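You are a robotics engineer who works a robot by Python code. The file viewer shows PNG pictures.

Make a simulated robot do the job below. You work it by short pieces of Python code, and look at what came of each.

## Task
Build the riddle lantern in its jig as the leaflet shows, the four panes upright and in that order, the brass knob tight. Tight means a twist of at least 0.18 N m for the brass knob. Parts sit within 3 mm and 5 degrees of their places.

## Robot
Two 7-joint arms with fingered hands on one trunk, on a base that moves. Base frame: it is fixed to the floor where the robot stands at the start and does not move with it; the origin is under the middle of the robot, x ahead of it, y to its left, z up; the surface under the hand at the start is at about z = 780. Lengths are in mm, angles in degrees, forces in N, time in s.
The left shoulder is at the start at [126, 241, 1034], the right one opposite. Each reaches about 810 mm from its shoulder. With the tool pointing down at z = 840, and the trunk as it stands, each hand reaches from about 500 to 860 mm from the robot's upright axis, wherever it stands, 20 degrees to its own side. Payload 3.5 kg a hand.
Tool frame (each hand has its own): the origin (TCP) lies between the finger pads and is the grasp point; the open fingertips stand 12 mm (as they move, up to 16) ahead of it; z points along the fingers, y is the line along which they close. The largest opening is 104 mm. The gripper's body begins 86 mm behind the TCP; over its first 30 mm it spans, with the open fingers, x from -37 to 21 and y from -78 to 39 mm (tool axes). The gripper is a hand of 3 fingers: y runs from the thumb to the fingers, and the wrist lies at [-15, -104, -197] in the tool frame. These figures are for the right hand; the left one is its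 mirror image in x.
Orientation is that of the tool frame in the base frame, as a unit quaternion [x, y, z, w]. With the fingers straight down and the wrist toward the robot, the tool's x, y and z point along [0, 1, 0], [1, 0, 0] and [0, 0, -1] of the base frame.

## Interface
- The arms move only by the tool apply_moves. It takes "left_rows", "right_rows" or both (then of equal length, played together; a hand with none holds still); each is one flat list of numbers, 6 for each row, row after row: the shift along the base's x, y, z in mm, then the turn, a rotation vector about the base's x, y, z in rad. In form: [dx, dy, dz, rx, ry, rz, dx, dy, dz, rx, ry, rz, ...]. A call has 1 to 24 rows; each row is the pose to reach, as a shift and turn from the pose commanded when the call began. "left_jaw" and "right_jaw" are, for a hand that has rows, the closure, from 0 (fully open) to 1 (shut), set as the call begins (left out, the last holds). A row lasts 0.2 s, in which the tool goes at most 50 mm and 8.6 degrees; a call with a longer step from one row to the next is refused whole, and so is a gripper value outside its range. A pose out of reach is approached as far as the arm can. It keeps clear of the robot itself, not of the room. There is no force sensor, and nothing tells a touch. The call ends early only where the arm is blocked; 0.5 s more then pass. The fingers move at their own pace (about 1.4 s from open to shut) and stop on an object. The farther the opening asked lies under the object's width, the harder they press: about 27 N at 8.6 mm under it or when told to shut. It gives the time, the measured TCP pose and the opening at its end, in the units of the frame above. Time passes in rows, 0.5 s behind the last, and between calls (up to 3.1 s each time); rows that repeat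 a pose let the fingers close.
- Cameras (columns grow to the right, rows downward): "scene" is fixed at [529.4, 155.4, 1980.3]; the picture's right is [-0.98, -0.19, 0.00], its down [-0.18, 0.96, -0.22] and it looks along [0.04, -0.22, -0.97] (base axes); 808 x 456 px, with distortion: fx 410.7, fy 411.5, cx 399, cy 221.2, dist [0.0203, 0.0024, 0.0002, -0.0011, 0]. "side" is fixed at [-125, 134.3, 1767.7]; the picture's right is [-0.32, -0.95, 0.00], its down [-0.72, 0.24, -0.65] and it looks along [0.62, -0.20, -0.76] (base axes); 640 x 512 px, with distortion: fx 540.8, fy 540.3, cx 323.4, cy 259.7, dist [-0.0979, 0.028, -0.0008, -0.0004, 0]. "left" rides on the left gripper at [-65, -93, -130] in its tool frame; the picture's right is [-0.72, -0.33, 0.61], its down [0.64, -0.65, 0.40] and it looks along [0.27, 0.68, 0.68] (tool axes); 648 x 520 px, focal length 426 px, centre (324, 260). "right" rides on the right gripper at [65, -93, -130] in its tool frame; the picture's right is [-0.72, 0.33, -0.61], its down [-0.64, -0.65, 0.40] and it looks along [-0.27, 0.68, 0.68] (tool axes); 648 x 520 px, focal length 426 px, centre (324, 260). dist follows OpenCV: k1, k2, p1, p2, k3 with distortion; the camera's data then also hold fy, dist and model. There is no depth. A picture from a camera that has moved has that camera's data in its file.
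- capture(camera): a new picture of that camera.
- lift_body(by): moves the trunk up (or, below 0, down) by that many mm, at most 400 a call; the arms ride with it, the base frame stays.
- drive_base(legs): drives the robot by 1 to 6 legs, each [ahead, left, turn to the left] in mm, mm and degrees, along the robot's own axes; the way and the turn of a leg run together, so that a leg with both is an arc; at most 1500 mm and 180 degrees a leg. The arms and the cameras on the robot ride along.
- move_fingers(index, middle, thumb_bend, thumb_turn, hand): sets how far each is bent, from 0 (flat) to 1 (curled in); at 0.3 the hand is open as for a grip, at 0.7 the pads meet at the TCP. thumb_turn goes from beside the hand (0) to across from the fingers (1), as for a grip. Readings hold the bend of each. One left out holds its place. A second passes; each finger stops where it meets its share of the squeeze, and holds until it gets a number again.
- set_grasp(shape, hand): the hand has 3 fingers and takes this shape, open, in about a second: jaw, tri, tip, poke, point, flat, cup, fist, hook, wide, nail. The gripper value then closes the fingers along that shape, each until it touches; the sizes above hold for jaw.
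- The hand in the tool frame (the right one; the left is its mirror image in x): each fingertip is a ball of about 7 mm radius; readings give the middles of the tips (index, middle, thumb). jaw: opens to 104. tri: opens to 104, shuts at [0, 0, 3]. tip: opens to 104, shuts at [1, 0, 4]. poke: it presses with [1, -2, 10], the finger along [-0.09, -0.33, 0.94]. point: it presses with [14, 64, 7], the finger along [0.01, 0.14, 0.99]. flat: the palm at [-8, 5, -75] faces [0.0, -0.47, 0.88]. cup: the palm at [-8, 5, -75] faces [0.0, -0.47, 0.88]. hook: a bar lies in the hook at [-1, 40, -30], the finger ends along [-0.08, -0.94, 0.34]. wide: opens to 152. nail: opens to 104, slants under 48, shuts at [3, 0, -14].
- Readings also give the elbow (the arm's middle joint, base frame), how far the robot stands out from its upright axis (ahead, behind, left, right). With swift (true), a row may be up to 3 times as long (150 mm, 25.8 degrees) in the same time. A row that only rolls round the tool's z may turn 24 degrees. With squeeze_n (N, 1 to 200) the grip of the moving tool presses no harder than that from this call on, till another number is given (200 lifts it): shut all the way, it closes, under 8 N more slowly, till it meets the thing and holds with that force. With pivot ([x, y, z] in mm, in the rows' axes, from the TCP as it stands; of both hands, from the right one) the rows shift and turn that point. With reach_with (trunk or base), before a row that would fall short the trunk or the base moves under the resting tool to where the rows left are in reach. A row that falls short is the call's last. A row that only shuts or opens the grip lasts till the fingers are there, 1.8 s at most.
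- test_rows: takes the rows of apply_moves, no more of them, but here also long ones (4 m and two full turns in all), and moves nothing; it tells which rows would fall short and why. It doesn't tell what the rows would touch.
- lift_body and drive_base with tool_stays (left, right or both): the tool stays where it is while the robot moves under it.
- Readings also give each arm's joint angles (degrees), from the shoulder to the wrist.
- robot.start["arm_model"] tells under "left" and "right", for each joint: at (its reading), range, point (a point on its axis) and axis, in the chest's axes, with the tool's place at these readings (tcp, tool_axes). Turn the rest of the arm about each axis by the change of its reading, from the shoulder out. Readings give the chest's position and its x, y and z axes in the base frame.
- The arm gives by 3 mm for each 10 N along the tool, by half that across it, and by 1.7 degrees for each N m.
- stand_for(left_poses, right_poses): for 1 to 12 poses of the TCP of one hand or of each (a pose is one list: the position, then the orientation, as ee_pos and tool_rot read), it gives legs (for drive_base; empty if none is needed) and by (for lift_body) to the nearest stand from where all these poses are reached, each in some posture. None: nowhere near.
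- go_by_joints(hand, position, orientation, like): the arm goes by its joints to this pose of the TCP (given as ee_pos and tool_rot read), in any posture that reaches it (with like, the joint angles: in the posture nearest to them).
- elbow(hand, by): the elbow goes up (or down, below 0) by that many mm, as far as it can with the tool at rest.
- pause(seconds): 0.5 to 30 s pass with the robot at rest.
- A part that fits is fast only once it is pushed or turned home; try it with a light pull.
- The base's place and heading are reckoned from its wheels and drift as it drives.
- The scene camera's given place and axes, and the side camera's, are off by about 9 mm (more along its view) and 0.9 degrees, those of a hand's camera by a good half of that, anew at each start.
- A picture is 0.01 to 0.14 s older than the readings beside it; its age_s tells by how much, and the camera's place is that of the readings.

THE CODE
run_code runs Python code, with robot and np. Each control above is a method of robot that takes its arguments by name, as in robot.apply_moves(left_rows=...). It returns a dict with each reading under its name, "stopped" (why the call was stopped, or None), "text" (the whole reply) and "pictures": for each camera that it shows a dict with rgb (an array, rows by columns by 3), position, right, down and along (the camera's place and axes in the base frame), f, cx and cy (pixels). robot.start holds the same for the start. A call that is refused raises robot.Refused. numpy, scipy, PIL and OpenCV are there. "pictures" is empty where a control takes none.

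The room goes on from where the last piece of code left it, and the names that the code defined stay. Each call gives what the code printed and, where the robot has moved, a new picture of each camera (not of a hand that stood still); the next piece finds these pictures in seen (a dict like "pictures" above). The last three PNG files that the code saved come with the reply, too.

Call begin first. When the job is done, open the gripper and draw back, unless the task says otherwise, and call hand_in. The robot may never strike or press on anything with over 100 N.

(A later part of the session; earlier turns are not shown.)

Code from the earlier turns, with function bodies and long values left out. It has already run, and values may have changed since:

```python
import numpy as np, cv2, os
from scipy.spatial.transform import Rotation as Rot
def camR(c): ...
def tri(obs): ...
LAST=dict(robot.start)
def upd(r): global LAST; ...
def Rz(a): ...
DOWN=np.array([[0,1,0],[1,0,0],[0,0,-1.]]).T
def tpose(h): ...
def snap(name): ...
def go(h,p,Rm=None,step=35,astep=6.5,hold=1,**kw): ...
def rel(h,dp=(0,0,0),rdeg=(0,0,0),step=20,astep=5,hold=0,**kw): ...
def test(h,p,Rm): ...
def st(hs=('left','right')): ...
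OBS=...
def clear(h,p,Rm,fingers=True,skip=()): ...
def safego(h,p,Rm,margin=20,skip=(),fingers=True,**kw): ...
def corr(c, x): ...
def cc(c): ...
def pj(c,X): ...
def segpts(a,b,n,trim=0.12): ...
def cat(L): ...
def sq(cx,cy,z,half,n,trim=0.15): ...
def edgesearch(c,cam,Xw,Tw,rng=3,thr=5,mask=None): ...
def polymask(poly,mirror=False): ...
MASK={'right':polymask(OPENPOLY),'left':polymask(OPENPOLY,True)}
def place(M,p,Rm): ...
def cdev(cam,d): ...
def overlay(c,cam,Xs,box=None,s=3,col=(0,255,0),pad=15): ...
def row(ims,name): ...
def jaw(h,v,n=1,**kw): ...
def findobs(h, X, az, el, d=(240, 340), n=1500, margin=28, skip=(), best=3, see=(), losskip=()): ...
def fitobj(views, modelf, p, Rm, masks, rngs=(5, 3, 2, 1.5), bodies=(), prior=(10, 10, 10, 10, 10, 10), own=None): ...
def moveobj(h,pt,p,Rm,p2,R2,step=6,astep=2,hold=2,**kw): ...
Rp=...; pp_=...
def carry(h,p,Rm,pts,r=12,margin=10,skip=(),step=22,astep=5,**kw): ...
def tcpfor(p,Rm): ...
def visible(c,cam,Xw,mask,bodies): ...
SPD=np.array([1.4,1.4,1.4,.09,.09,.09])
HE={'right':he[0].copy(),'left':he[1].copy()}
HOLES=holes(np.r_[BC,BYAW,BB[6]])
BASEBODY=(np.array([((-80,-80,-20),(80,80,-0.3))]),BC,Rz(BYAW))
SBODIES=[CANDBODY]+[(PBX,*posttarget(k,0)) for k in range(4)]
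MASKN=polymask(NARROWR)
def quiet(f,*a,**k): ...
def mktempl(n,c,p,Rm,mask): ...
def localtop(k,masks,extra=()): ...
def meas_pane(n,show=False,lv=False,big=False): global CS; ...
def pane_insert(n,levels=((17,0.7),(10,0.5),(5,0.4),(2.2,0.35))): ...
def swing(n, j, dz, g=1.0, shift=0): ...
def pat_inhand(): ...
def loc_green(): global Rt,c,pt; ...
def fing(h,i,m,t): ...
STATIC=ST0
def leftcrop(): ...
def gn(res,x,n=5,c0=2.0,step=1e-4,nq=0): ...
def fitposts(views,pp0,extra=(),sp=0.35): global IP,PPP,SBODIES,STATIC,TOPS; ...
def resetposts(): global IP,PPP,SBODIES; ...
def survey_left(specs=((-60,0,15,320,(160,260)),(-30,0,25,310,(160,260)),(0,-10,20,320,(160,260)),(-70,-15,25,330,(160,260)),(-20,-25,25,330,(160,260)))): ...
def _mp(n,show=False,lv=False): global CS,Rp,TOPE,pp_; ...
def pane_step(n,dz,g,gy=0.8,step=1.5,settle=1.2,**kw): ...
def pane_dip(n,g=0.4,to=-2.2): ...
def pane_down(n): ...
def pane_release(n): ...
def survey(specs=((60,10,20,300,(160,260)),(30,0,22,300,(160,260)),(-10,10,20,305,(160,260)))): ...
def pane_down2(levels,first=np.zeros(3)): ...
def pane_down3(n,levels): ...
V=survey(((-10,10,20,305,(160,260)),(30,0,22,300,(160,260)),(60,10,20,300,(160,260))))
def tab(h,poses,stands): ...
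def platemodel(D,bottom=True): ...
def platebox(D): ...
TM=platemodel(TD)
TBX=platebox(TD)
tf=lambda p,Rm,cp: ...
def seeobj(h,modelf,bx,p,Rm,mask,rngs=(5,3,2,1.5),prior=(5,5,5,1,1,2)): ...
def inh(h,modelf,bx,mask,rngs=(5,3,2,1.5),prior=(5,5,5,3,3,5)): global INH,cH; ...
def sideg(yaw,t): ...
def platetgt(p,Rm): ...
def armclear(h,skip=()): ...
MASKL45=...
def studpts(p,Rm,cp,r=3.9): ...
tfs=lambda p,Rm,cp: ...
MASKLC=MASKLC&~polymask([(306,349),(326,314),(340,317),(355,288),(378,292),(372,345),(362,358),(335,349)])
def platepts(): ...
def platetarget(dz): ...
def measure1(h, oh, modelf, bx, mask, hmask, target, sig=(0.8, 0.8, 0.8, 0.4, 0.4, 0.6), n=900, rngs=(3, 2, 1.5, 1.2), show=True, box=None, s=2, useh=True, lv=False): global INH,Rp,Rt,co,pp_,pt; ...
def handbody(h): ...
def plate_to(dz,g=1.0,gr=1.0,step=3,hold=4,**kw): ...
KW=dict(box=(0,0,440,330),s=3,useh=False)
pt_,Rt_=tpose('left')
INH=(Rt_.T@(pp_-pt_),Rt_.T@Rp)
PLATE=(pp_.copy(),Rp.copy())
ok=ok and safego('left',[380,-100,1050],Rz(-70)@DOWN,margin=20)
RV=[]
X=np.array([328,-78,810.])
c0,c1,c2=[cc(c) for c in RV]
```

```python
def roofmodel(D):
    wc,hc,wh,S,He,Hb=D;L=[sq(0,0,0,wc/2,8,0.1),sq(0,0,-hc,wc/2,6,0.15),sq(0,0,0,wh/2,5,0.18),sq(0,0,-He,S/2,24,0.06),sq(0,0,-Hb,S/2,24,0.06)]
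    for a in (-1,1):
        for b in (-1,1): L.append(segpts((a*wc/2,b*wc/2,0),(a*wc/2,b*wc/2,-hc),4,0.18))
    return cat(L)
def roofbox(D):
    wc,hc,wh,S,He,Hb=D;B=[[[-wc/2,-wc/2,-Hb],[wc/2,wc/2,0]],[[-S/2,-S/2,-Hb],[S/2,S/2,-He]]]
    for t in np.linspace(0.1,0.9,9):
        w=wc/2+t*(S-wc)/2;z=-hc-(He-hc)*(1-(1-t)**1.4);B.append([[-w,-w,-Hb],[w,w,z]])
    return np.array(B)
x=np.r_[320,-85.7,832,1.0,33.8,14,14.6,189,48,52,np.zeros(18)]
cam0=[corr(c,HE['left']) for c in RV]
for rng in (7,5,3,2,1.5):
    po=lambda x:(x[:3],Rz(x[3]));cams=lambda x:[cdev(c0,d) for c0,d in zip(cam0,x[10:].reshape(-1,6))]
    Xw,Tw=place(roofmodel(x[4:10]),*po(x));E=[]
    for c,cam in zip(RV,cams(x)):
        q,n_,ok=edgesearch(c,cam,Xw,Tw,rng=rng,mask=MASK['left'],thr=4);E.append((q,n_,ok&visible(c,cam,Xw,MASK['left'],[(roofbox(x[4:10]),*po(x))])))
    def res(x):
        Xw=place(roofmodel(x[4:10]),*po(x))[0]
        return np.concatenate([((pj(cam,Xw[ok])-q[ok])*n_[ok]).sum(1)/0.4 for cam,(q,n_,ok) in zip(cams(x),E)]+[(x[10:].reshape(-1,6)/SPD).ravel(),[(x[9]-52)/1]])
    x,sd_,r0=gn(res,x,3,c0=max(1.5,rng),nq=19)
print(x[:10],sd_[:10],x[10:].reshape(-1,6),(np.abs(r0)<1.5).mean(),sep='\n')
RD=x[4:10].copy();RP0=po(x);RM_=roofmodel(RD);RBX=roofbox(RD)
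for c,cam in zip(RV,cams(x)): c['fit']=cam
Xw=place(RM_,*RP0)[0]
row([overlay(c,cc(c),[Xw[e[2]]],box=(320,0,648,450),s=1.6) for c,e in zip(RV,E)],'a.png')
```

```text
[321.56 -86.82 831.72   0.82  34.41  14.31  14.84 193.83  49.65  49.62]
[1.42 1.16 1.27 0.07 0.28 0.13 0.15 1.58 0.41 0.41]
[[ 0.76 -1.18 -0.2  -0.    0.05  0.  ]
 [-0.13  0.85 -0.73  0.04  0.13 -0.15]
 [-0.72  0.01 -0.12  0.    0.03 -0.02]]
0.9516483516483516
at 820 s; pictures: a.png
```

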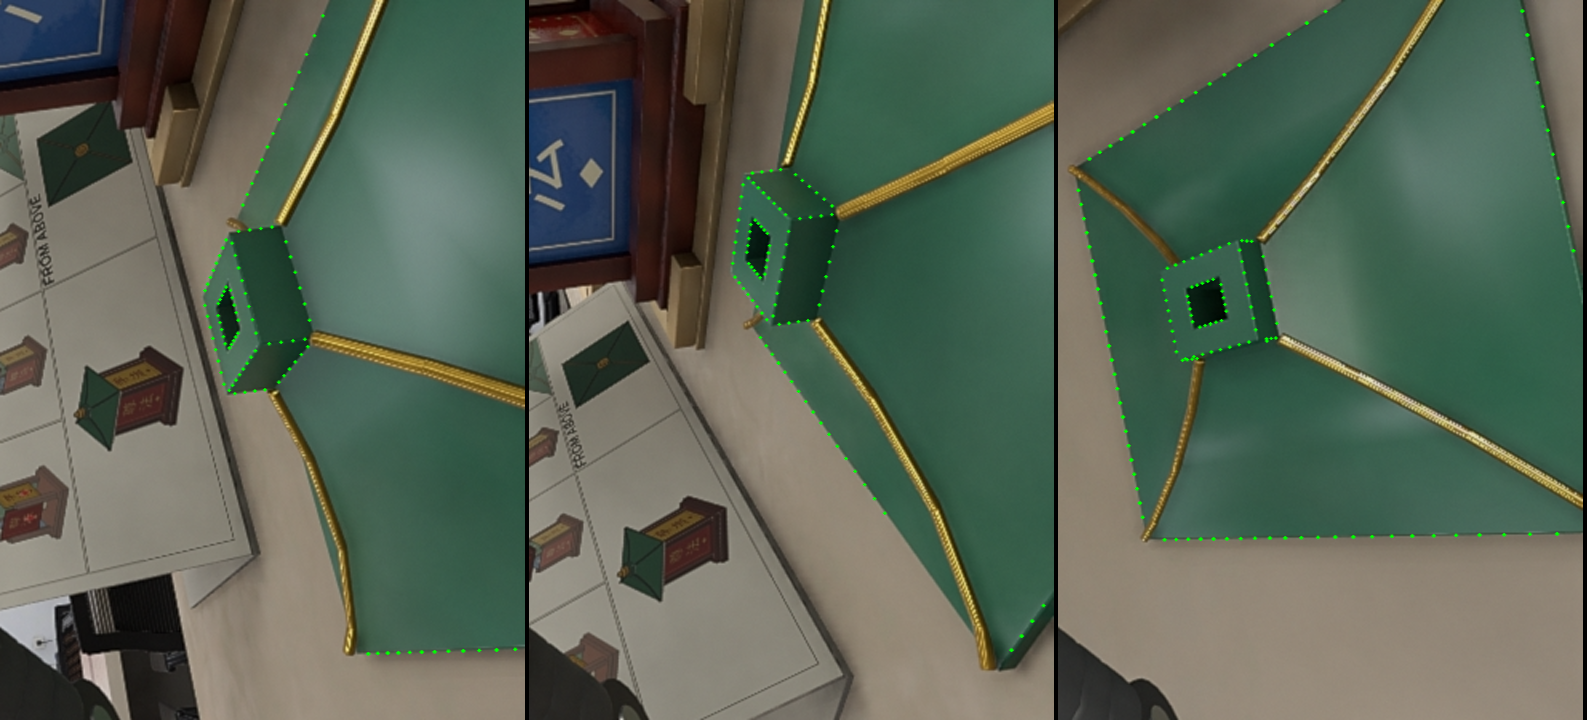

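```python
RW=RV+[V[2],V[1],co];MS=[MASK['left']]*3+[MASKN]*3
cam0=[corr(c,HE[c['name']]) for c in RW]
d_init=[np.r_[camR(b)@(cc(c)['position']-b['position']),np.degrees(Rot.from_matrix(camR(cc(c))@camR(b).T).as_rotvec())] for c,b in zip(RW,cam0)]
x=np.r_[RP0[0],0.82,RD[:4],49.3,53,np.ravel(d_init)]
XS,TS=cat([v for k,v in STATIC.items() if k!='plate'])
for rng in (4,3,2,1.5,1.2):
    po=lambda x:(x[:3],Rz(x[3]));cams=lambda x:[cdev(c0,d) for c0,d in zip(cam0,x[10:].reshape(-1,6))]
    Xw,Tw=place(roofmodel(x[4:10]),*po(x));E=[];ES=[]
    for j,(c,cam,m) in enumerate(zip(RW,cams(x),MS)):
        bod=SBODIES if j not in (3,4) else SBODIES[:-1]
        q,n_,ok=edgesearch(c,cam,Xw,Tw,rng=rng,mask=m,thr=4);ok&=visible(c,cam,Xw,m,[(roofbox(x[4:10]),*po(x))]+bod);ok[(Xw[:,2]<x[2]-x[9]+.1)]=False;E.append((q,n_,ok))
        q,n_,ok=edgesearch(c,cam,XS,TS,rng=min(rng,2),mask=m,thr=4);ES.append((q,n_,ok&visible(c,cam,XS,m,bod+[BASEBODY])))
    def res(x):
        Xw=place(roofmodel(x[4:10]),*po(x))[0]
        return np.concatenate([((pj(cam,Xw[ok])-q[ok])*n_[ok]).sum(1)/0.4 for cam,(q,n_,ok) in zip(cams(x),E)]+[((pj(cam,XS[ok])-q[ok])*n_[ok]).sum(1)/0.4 for cam,(q,n_,ok) in zip(cams(x),ES) if ok.any()]+[(x[10:].reshape(-1,6)/SPD).ravel(),[(x[9]-53)/1]])
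    x,sd_,r0=gn(res,x,3,c0=max(1.5,rng),nq=37)
print(x[:10],sd_[:10],x[10:].reshape(-1,6),(np.abs(r0)<1.5).mean(),[e[2].sum() for e in E],[e[2].sum() for e in ES],sep='\n')
Xw=place(roofmodel(x[4:10]),*po(x))[0];cs=cams(x)
row([overlay(RW[1],cs[1],[Xw[E[1][2]],XS[ES[1][2]]],box=(200,0,648,450),s=1.6),overlay(RW[3],cs[3],[Xw[E[3][2]],XS[ES[3][2]]],box=(0,0,300,260),s=2.6)],'a.png')
```

```text
[318.49 -85.11 834.38   0.84  33.68  14.02  14.53 190.09  48.95  53.  ]
[0.07 0.1  0.1  0.04 0.05 0.05 0.07 0.1  0.06 1.  ]
[[-0.51 -1.08  0.48  0.02  0.08 -0.14]
 [-2.06 -0.99  0.16  0.04 -0.05 -0.23]
 [ 0.27  0.78  0.71  0.01 -0.07 -0.02]
 [ 0.45  0.49  0.5   0.12 -0.07  0.04]
 [ 0.55 -0.4  -0.34 -0.05  0.05 -0.07]
 [-0.6  -0.61  1.12  0.13  0.04 -0.01]]
0.8927536231884058
[np.int64(111), np.int64(112), np.int64(144), np.int64(154), np.int64(29), np.int64(88)]
[np.int64(84), np.int64(197), np.int64(1), np.int64(317), np.int64(303), np.int64(148)]
at 820 s; pictures: a.png
```

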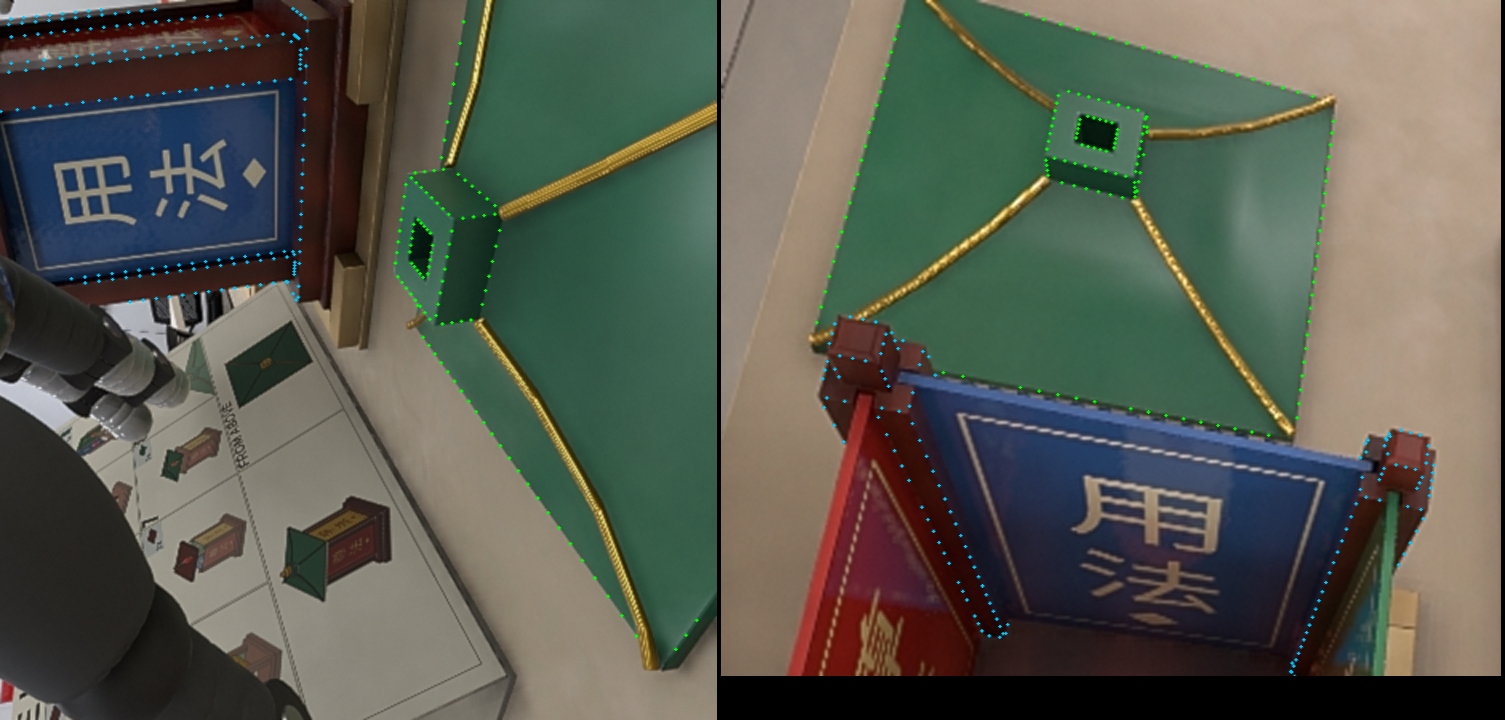

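```python
RD=np.array([33.8,14,14.55,190,49,54]);RP0=(x[:3].copy(),Rz(x[3]-90));RM_=roofmodel(RD);RBX=roofbox(RD);rf=lambda p,Rm,cp:place(RM_,p,Rm)
GO3=np.array([1.5,-0.6,3.5])
def rooftgt(p,Rm): Rg=Rz(Rot.from_matrix(Rm).as_euler('xyz',degrees=True)[2])@DOWN;return p+[0,0,-6.8]-Rg@GO3,Rg
tgt,Rg=rooftgt(*RP0);print(tgt,test('left',tgt,Rg)[:60],clear('left',tgt,Rg,skip=('roof',)))
ok=safego('left',tgt+[0,0,90],Rg,margin=20)
if ok:
    jaw('left',0.42,n=3,squeeze_n=20);go('left',tgt+[0,0,35],Rg,step=12,hold=2)
    MASKLM=cv2.dilate((MASKL45|MASK['left']).astype(np.uint8),np.ones((7,7)))>0
    c,pt,Rt,p,Rm=seeobj('left',rf,RBX,*RP0,MASKLM,rngs=(6,4,3,2,1.5),prior=(5,5,5,.1,.1,1));print(p,Rot.from_matrix(Rm).as_euler('xyz',degrees=True));st()
    row([overlay(c,cc(c),[rf(p,Rm,0)[0][fitobj.E[0][2]],np.array(LAST['left_fingertips'])@Rt.T+pt],box=(200,120,648,520),s=2)],'a.png')
```

```text
[317.   -85.73 831.08] every row is in reach
left fingertips at the last pose, as n (np.float64(25.1), 'table')
left gap 60.4 tips [[-5.4, 36.9, 4.5], [10.9, 38.2, 4.1], [0.3, -37.2, 3.8]] bend [0.47, 0.47, 0.47, 1.0]
 fit n [np.int64(83)] inl 64 sd [0.07 0.13 0.21 0.05 0.08 0.07]
[318.43 -84.06 834.98] [  0.03  -0.05 -88.86]
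left T [316.93 -86.93 864.6 ] rpy [ -0.09   0.13 -89.26] gap 60.4 q [36.3, 56.6, -55.2, 94.4, 95.9, -59.9, -71.5] elb [  90.54  132.02 1142.9 ]
right T [ 332.41 -530.64 1002.4 ] rpy [ 42.3 -18.6  29.6] gap 26.9 q [4.6, 50.8, -11.6, 109.7, 105.9, -48.7, -19.6] elb [  13.05 -814.61 1095.  ]
at 825 s; pictures: scene, left, side, a.png
```

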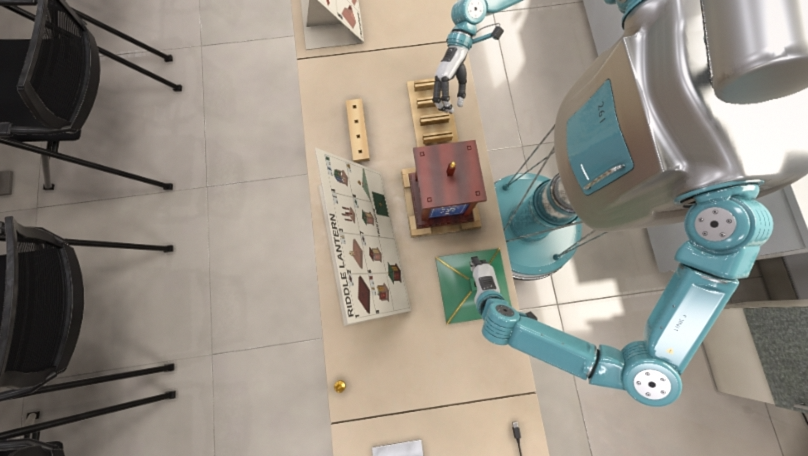

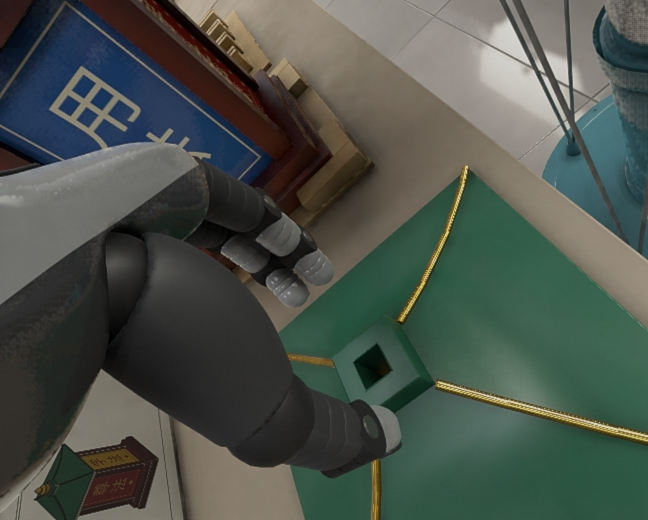

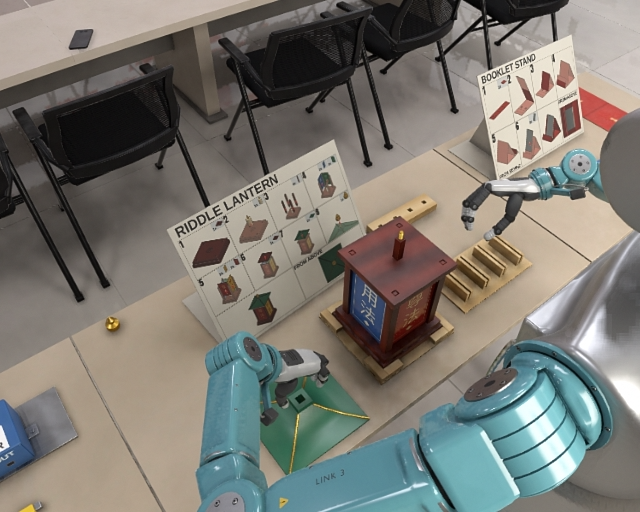

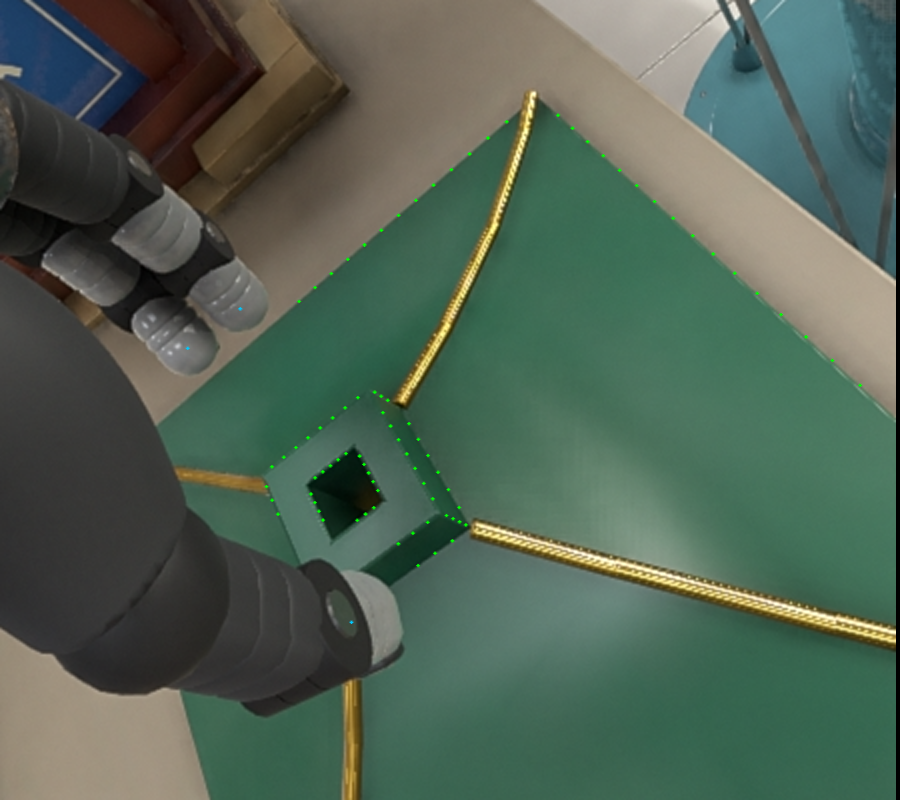

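```python
moveobj('left',pt,pt,Rt,*rooftgt(p,Rm),step=6)
c,pt,Rt,p,Rm=seeobj('left',rf,RBX,p,Rm,MASKLM,rngs=(4,3,2,1.5),prior=(5,5,5,.1,.1,1));print(p,Rot.from_matrix(Rm).as_euler('xyz',degrees=True))
tips=np.array(LAST['left_fingertips'])@Rt.T+pt;print('tips in roof frame',(tips-p)@Rm)
row([overlay(c,cc(c),[rf(p,Rm,0)[0][fitobj.E[0][2]],tips],box=(200,120,648,520),s=2)],'a.png')
```

```text
fit n [np.int64(73)] inl 68 sd [0.07 0.11 0.16 0.04 0.07 0.06]
[317.27 -83.97 834.4 ] [  0.06   0.04 -88.97]
tips in roof frame [[ 37.94  -6.4   -7.57]
 [ 39.33   9.9   -7.23]
 [-36.12  -0.33  -6.67]]
at 826 s; pictures: scene, left, side, a.png
```

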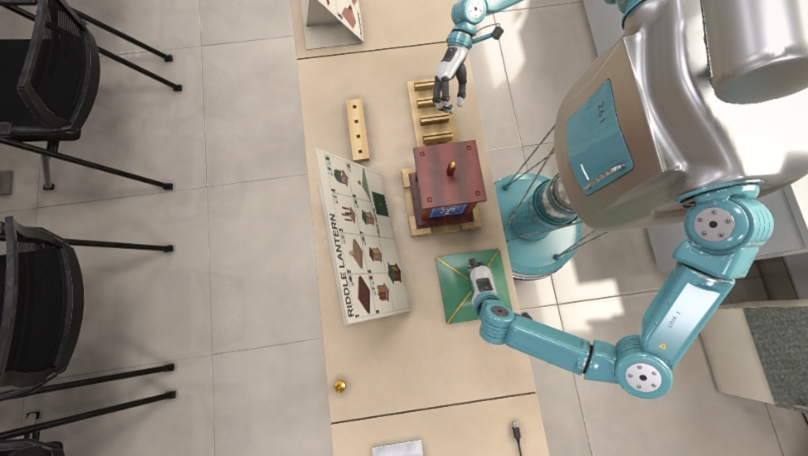

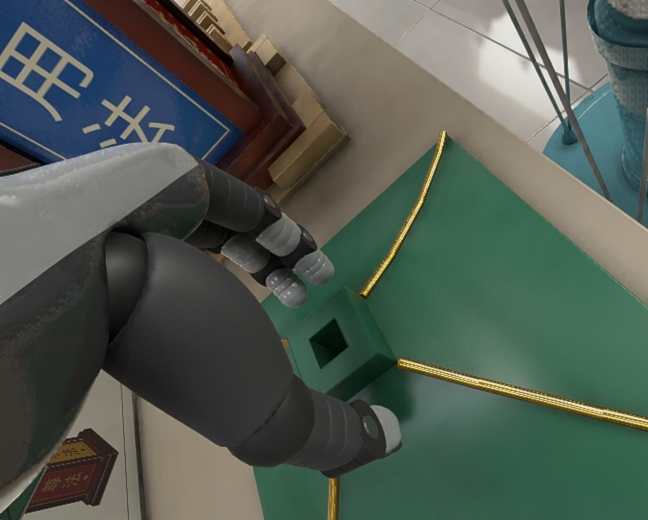

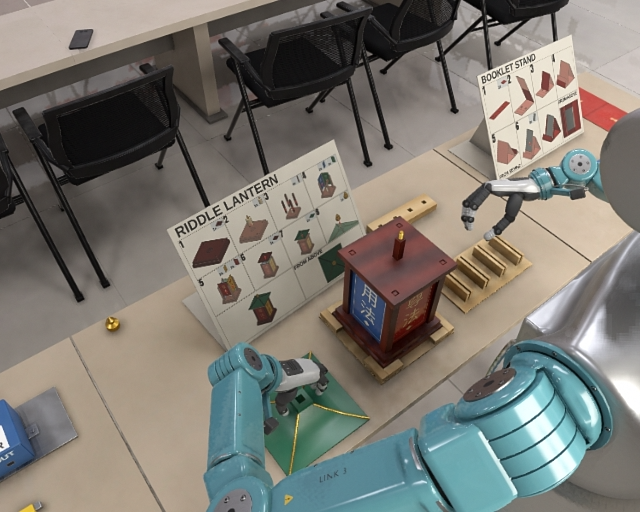

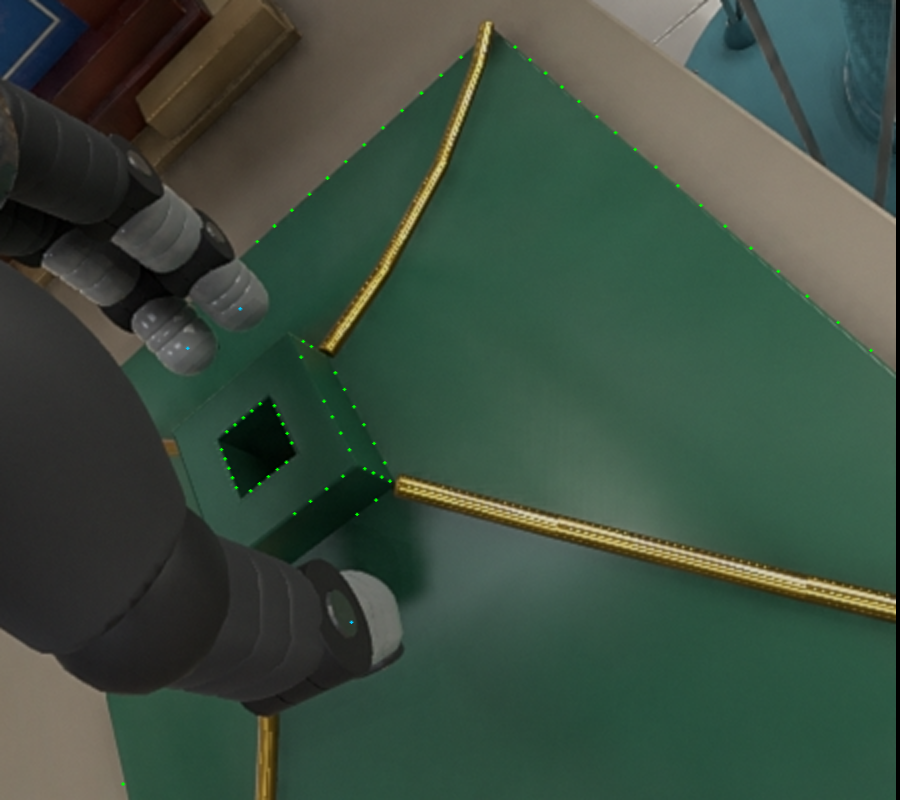

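```python
MASKLR=polymask([(0,165),(60,150),(150,137),(185,145),(212,162),(275,195),(305,232),(330,262),(352,290),(345,308),(325,312),(318,332),(295,334),(280,318),(300,362),(345,368),(372,366),(392,385),(392,418),(330,452),(285,448),(250,455),(225,440),(105,375),(75,430),(0,519)])
INH=(Rt.T@(p-pt),Rt.T@Rm)
fing('left',0.52,0.52,0.52);fing('left',0.603,0.603,0.603)
p,Rm=inh('left',rf,RBX,MASKLR,rngs=(7,5,3,2,1.5))
rel('left',(0,0,8),step=2,hold=4)
for k in range(3):
    p,Rm=inh('left',rf,RBX,MASKLR,rngs=(12,7,5,3,2,1.5));print(LAST['left_fingertips'],LAST['left_bend'])
    if k<2: upd(robot.pause(seconds=1.5))
row([overlay(cH,cc(cH),[rf(p,Rm,0)[0][fitobj.E[0][2]]],box=(200,100,648,520),s=2)],'a.png')
```

```text
(0.52, 0.52, 0.52) gap 47.6 [[-5.9, 31.8, 3.8], [10.3, 31.3, 4.4], [-0.9, -32.0, 3.3]] [0.52, 0.52, 0.51, 1.0]
(0.603, 0.603, 0.603) gap 29.1 [[-6.8, 19.1, 3.8], [10.1, 19.5, 3.9], [-2.8, -25.1, 3.6]] [0.6, 0.6, 0.59, 1.0]
obj [317.04 -83.16 833.91] [ -0.17   0.09 -89.05] in tool [ 0.51 -2.05 -2.28] [-0.11 -0.05 -0.22] n 70
obj [318.37 -82.65 843.76] [  0.04  -1.52 -88.96] in tool [ 0.97 -2.39 -2.38] [-1.74  0.   -0.27] n 70
[[-6.1, 18.8, 3.8], [10.9, 18.5, 3.3], [-1.0, -25.4, 4.2]] [0.61, 0.61, 0.59, 1.0]
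obj [318.57 -83.12 843.01] [  0.08  -1.73 -89.34] in tool [ 1.26 -1.89 -1.73] [-1.96  0.04  0.12] n 71
[[-6.1, 18.8, 3.8], [10.9, 18.5, 3.3], [-1.0, -25.4, 4.2]] [0.61, 0.61, 0.59, 1.0]
obj [318.61 -83.16 842.99] [  0.05  -1.73 -89.37] in tool [ 1.3  -1.85 -1.7 ] [-1.96  0.01  0.14] n 71
[[-6.1, 18.8, 3.8], [10.9, 18.5, 3.3], [-1.0, -25.4, 4.2]] [0.61, 0.61, 0.59, 1.0]
at 833 s; pictures: scene, left, side, a.png
```

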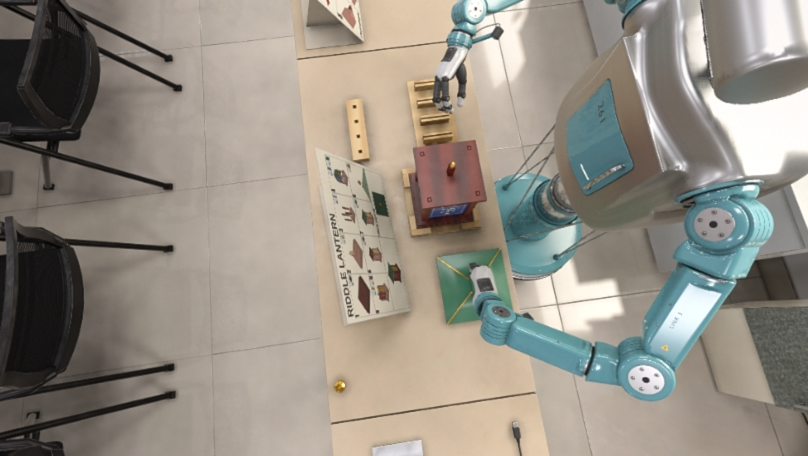

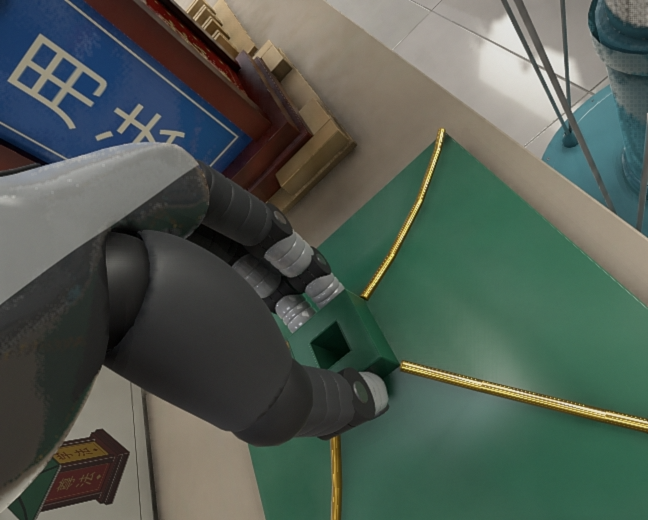

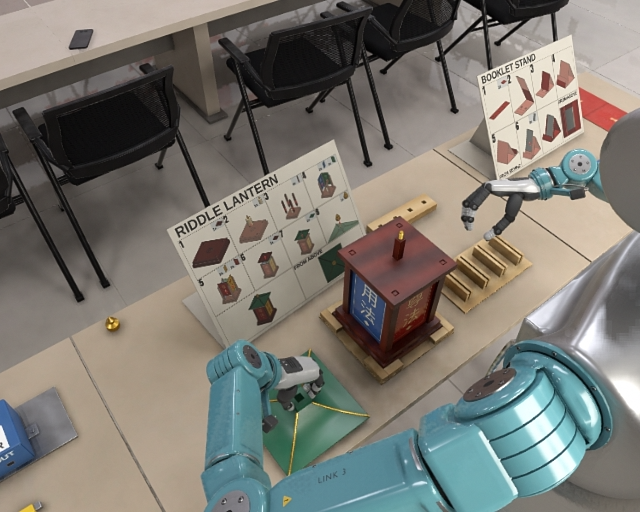

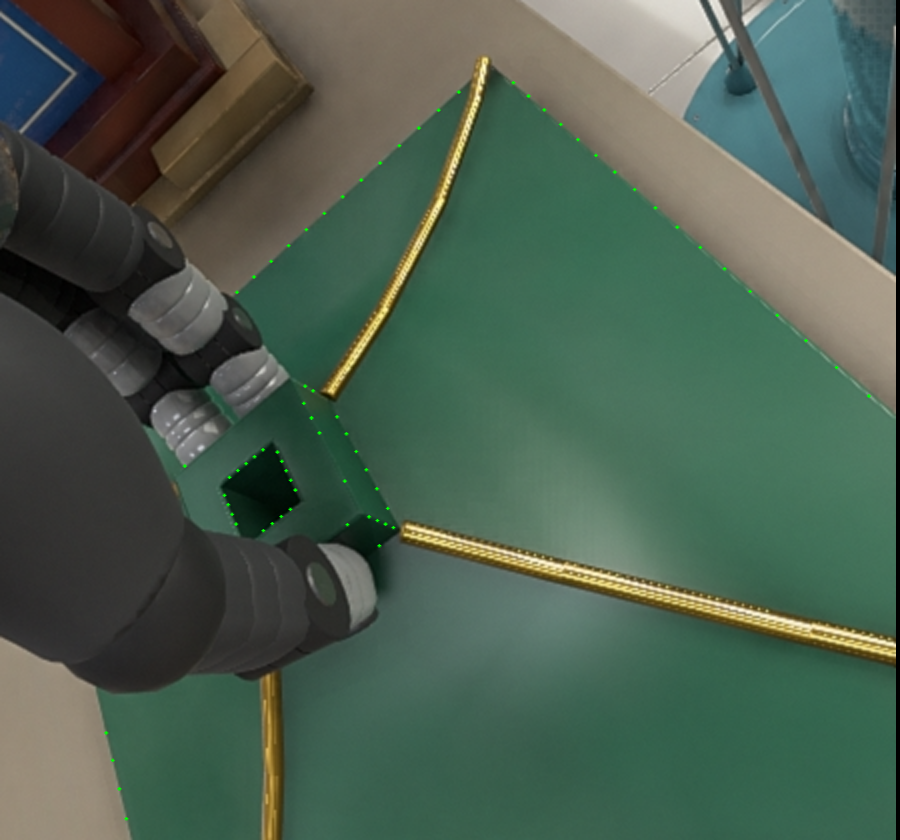

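```python
def roofpts():
    g=np.linspace(-96,96,9);P_=np.array([[a,b,z] for a in g for b in g for z in (-54,)]);return P_@INH[1].T+INH[0]
RFPTS=roofpts();OBS.pop('roof')
def rooftarget(dz): return PLATE[0]+[0,0,54+dz],Rz(Rot.from_matrix(PLATE[1]).as_euler('xyz',degrees=True)[2])
p_,R_=tpose('left');rel('left',(5,10,40),step=8)
ok=True
for w in ((390,-70,1030),(410,-120,1160)):
    ok=ok and carry('left',w,R_,RFPTS,r=2,margin=18,step=16);print(ok,np.round(LAST['left_joint angles']),armclear('left'))
p,Rm=inh('left',rf,RBX,MASKLR,rngs=(7,5,3,2,1.5));RFPTS=roofpts()
pT,RT=tcpfor(*rooftarget(98));print(pT)
ok=ok and carry('left',pT,RT,RFPTS,r=2,margin=18,step=16,astep=2,hold=4);print(ok,np.round(LAST['left_joint angles']),armclear('left'))
p,Rm=inh('left',rf,RBX,MASKLR,rngs=(7,5,3,2,1.5))
```

```text
True [ 58.  54. -49.  90. 102. -82. -63.] (267, 'leaf')
True [ 76.  46. -50.  88. 106. -93. -48.] (339, 'leaf')
obj [ 410.64 -118.71 1160.73] [  0.19  -2.52 -89.24] in tool [ 1.29 -1.99 -1.67] [-2.25  0.34 -0.04] n 72
[ 372.73 -353.15 1155.27]
True [ 82.  18. -61.  93.  90. -82. -18.] (241, 'peg')
obj [ 372.74 -351.92 1156.99] [ -0.28   0.29 -88.53] in tool [ 1.19 -2.4  -2.07] [-1.87 -0.07 -0.65] n 68
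at 844 s; pictures: scene, left, side
```

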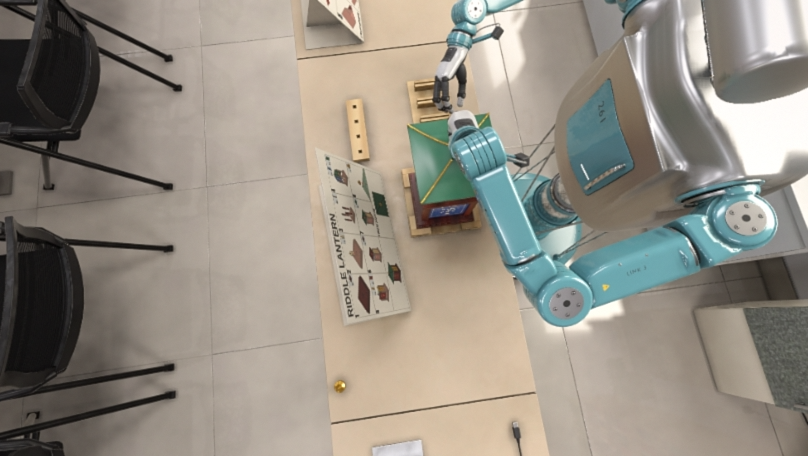

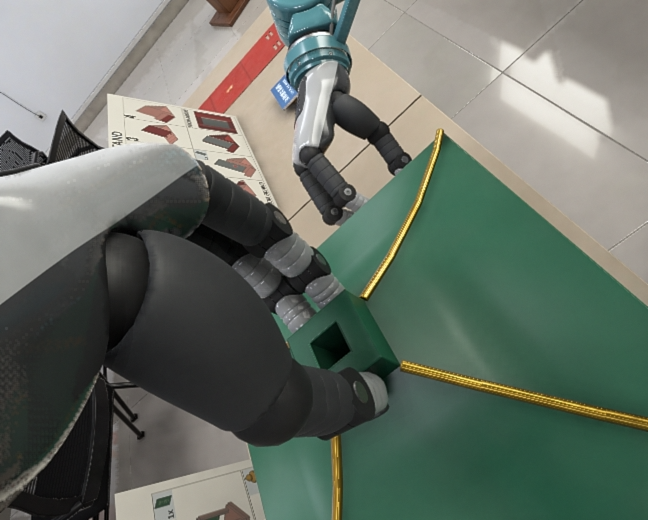

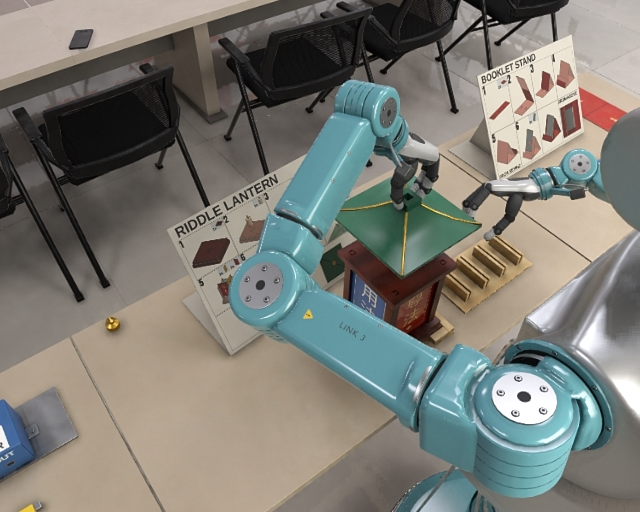

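```python
OBS['tmpP']=((276,-448,1000),(472,-254,1160))
p_,R_=tpose('right');print(safego('right',p_+[-5,-20,62],R_,margin=20,fingers=False,hold=3),clear('right',*tpose('right'),fingers=False))
def handbody(h):
    p,Rm=tpose(h);return [(np.array([[[-15,12,-30],[20,36,12]],[[-12,-42,-30],[12,-16,12]],[[-24,-50,-130],[28,55,-25]]],float),p,Rm)]
measure1.off=(np.zeros(3),np.eye(3))
KR=dict(box=(0,0,440,400),s=2.6,useh=False)
E=measure1('left','right',rf,RBX,MASKN,MASKLR,rooftarget(0),sig=(1.5,1.5,1.5,.6,.6,.8),n=2000,lv=True,**KR)
```

```text
True (np.float64(117.6), 'tmpP')
 loc right n 353 of 368 inl 315 dev [ 1.91 -1.23 -0.23] [-0.    0.18 -0.01]
845 err [ 0.07  0.18 98.08] [0.36 0.23 0.77] n 114 357 inl 0.89 sd [0.1  0.31 0.1 ] off [ 0.41  0.75 -0.56]
at 845 s; pictures: scene, right, side, a.png
```

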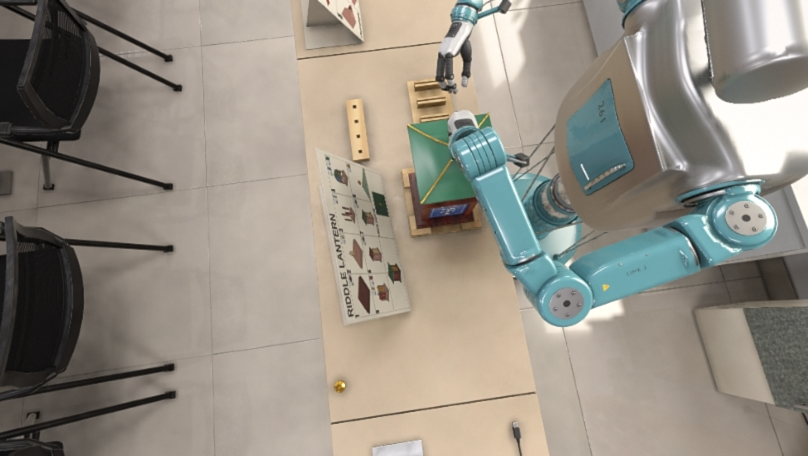

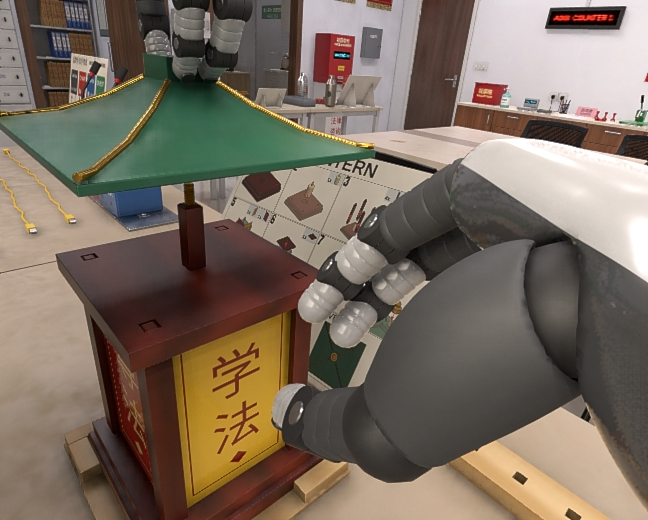

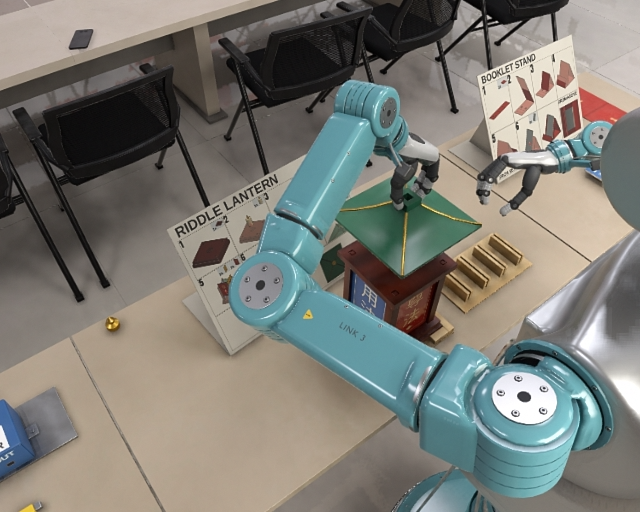

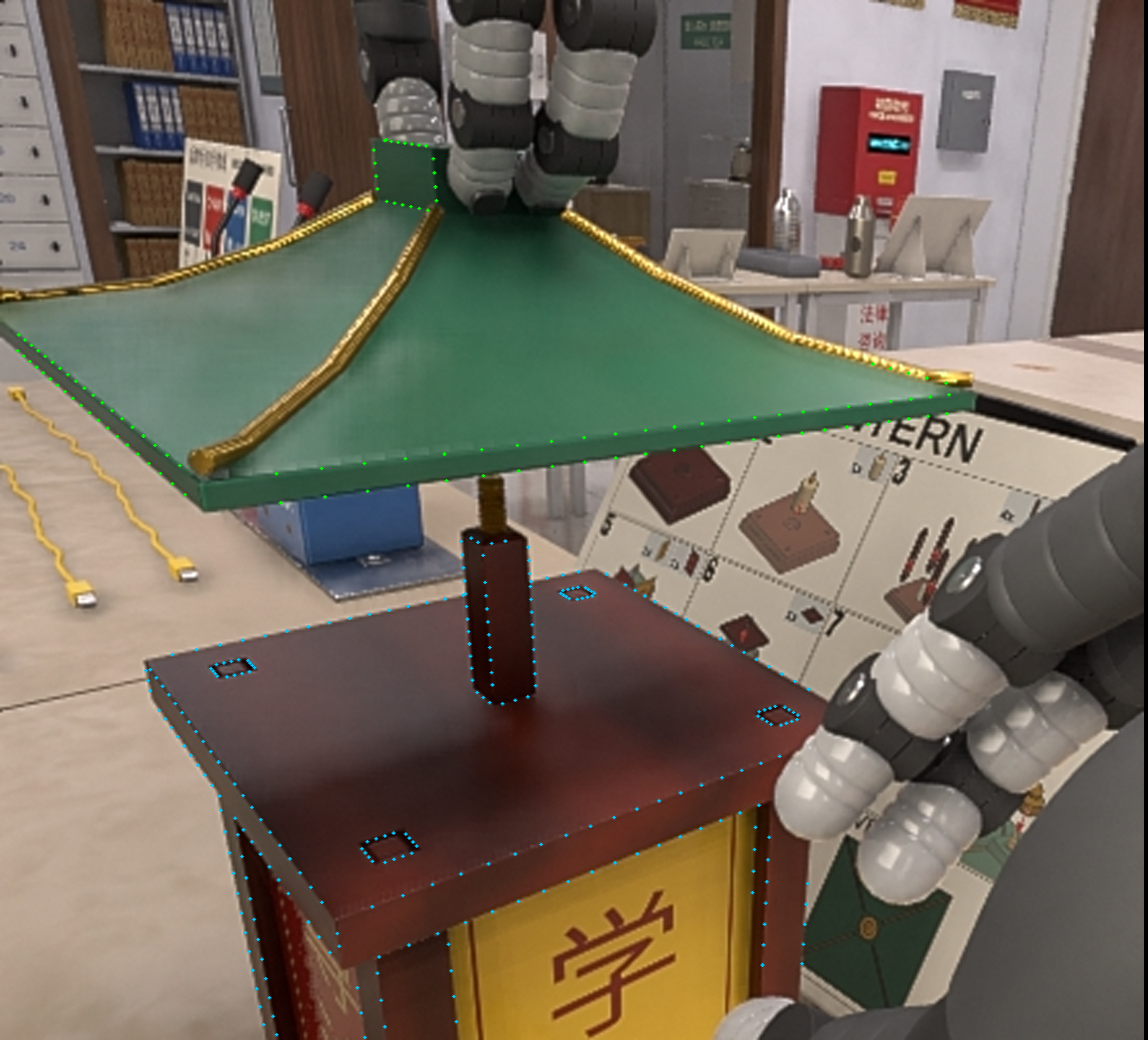

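```python
def roof_to(dz,g=1.0,gr=1.0,step=3,hold=4,**kw):
    tp,tR=rooftarget(0);E=measure1.E.copy()
    r=-gr*E[3:];r[np.abs(r)<0.15]=0
    if np.abs(r).max()<0.25: r*=0
    mid=pp_+Rp@[0,0,-27];e=mid-tp
    moveobj('left',tpose('left')[0],mid,np.eye(3),mid+[-g*e[0],-g*e[1],dz-E[2]],Rot.from_rotvec(np.radians(r)).as_matrix(),step=step,astep=0.7,hold=hold)
    return measure1('left','right',rf,RBX,MASKN,MASKLR,(tp,tR),**kw)
E=roof_to(73,g=0.8,gr=0.9,step=4,**KR);E=roof_to(57,g=0.7,gr=0.7,step=2.5,**KR)
```

```text
847 err [ 0.54  1.5  73.05] [0.49 0.38 0.45] n 128 325 inl 0.86 sd [0.09 0.3  0.11] off [ 0.69 -0.29 -0.29]
849 err [ 0.66  1.09 56.95] [1.19 0.15 0.31] n 133 264 inl 0.86 sd [0.1  0.3  0.14] off [1.63 2.09 0.8 ]
at 849 s; pictures: scene, left, side, a.png
```

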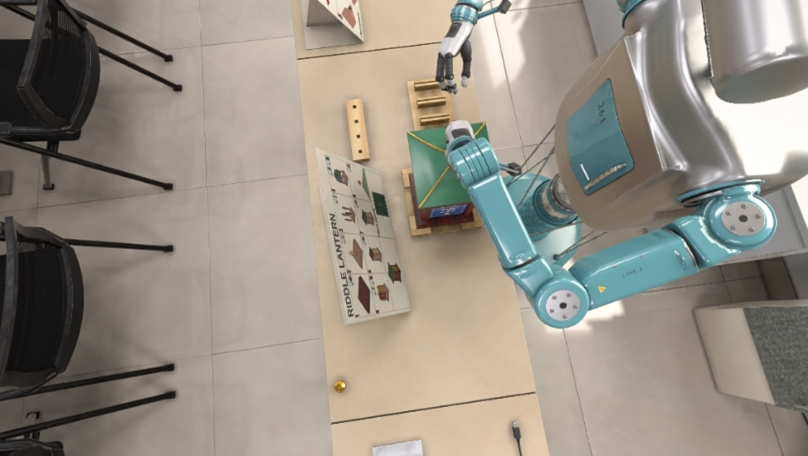

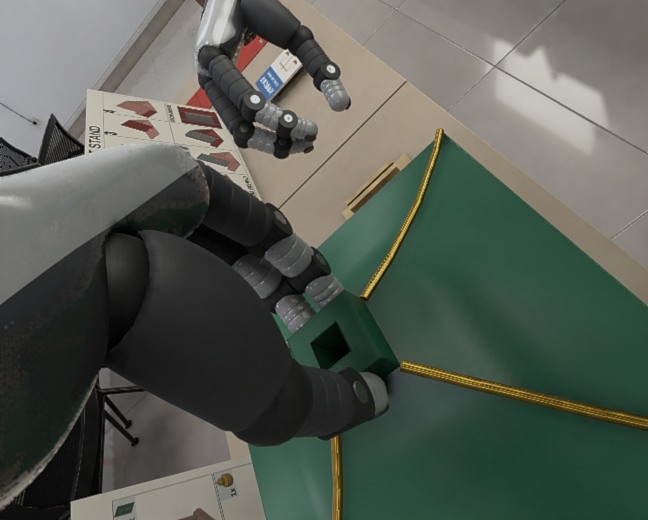

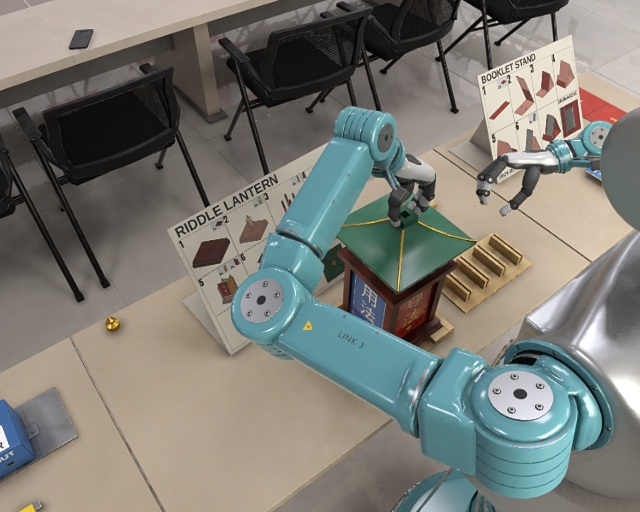

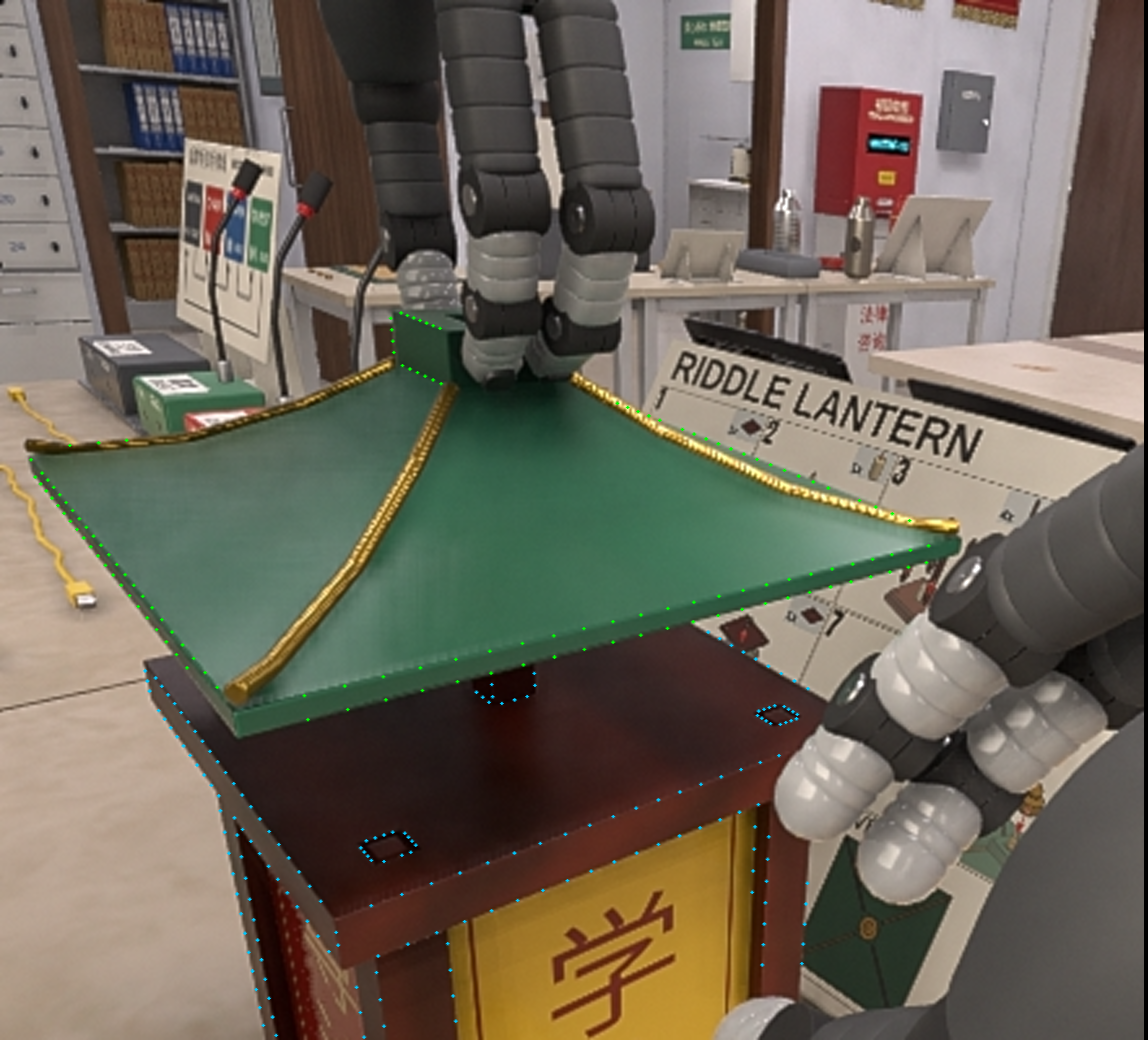

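```python
p,Rm=inh('left',rf,RBX,MASKLR,rngs=(3,2,1.5));tp,tR=rooftarget(0);print('left cam err',p-tp,np.degrees(Rot.from_matrix(Rm@tR.T).as_rotvec()))
OBS_R4=tpose('right');cA=co
see=[tp+[a*95,b*95,0] for a,b in ((-1,-1),(1,-1),(-1,1))]+[HOLES[3]+[0,0,40],tp+[0,0,60]]
OBS['tmpP']=((276,-448,1000),(472,-254,1120))
o=findobs('right',[360,-380,1040],(-140,-90),(32,50),d=(300,400),n=6000,margin=30,best=3,see=see,losskip=('tmpP','lantern','plate','peg','ip3','ip2','in_yellow','in_red'))
for p,Rm in o:
    if safego('right',p,Rm,margin=28,hold=3):
        measure1.off=(np.zeros(3),np.eye(3));E=measure1('left','right',rf,RBX,MASKN,MASKLR,rooftarget(0),useh=False,s=2.4,sig=(1,1,1,.4,.4,.4));break
```

```text
obj [ 373.89 -351.83 1115.82] [  0.02   0.18 -89.5 ] in tool [ 1.14 -2.45 -2.11] [-1.9  -0.11 -0.7 ] n 70
left cam err [-0.12 -0.63 56.81] [ 0.18 -0.02 -0.18]
obs [ 352.45 -548.29 1057.14] cam [ 308.45 -628.12 1203.65] cl 43.9 marg 42 rpy [39.41  3.09 40.38] (np.float64(43.9), 'tmpP') every row is in reach right fingertips at the last pose, as now bent (base frame): [[512.0, -388.0, 
obs [ 341.66 -547.07 1071.38] cam [ 274.64 -631.59 1206.06] cl 48.3 marg 34 rpy [39.96 -3.93 33.4 ] (np.float64(48.3), 'tmpP') every row is in reach right fingertips at the last pose, as now bent (base frame): [[503.0, -391.0, 
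obs [ 372.43 -545.67 1066.77] cam [ 328.36 -627.89 1211.94] cl 40.9 marg 40 rpy [39.91  2.38 40.74] (np.float64(40.9), 'tmpP') every row is in reach right fingertips at the last pose, as now bent (base frame): [[530.0, -379.0, 
856 candidates
851 err [-0.39 -1.38 56.83] [ 0.08 -0.08 -0.08] n 118 185 inl 0.91 sd [0.1  0.2  0.14] off [ 0.92 -0.23  0.96]
at 851 s; pictures: scene, right, side, a.png
```

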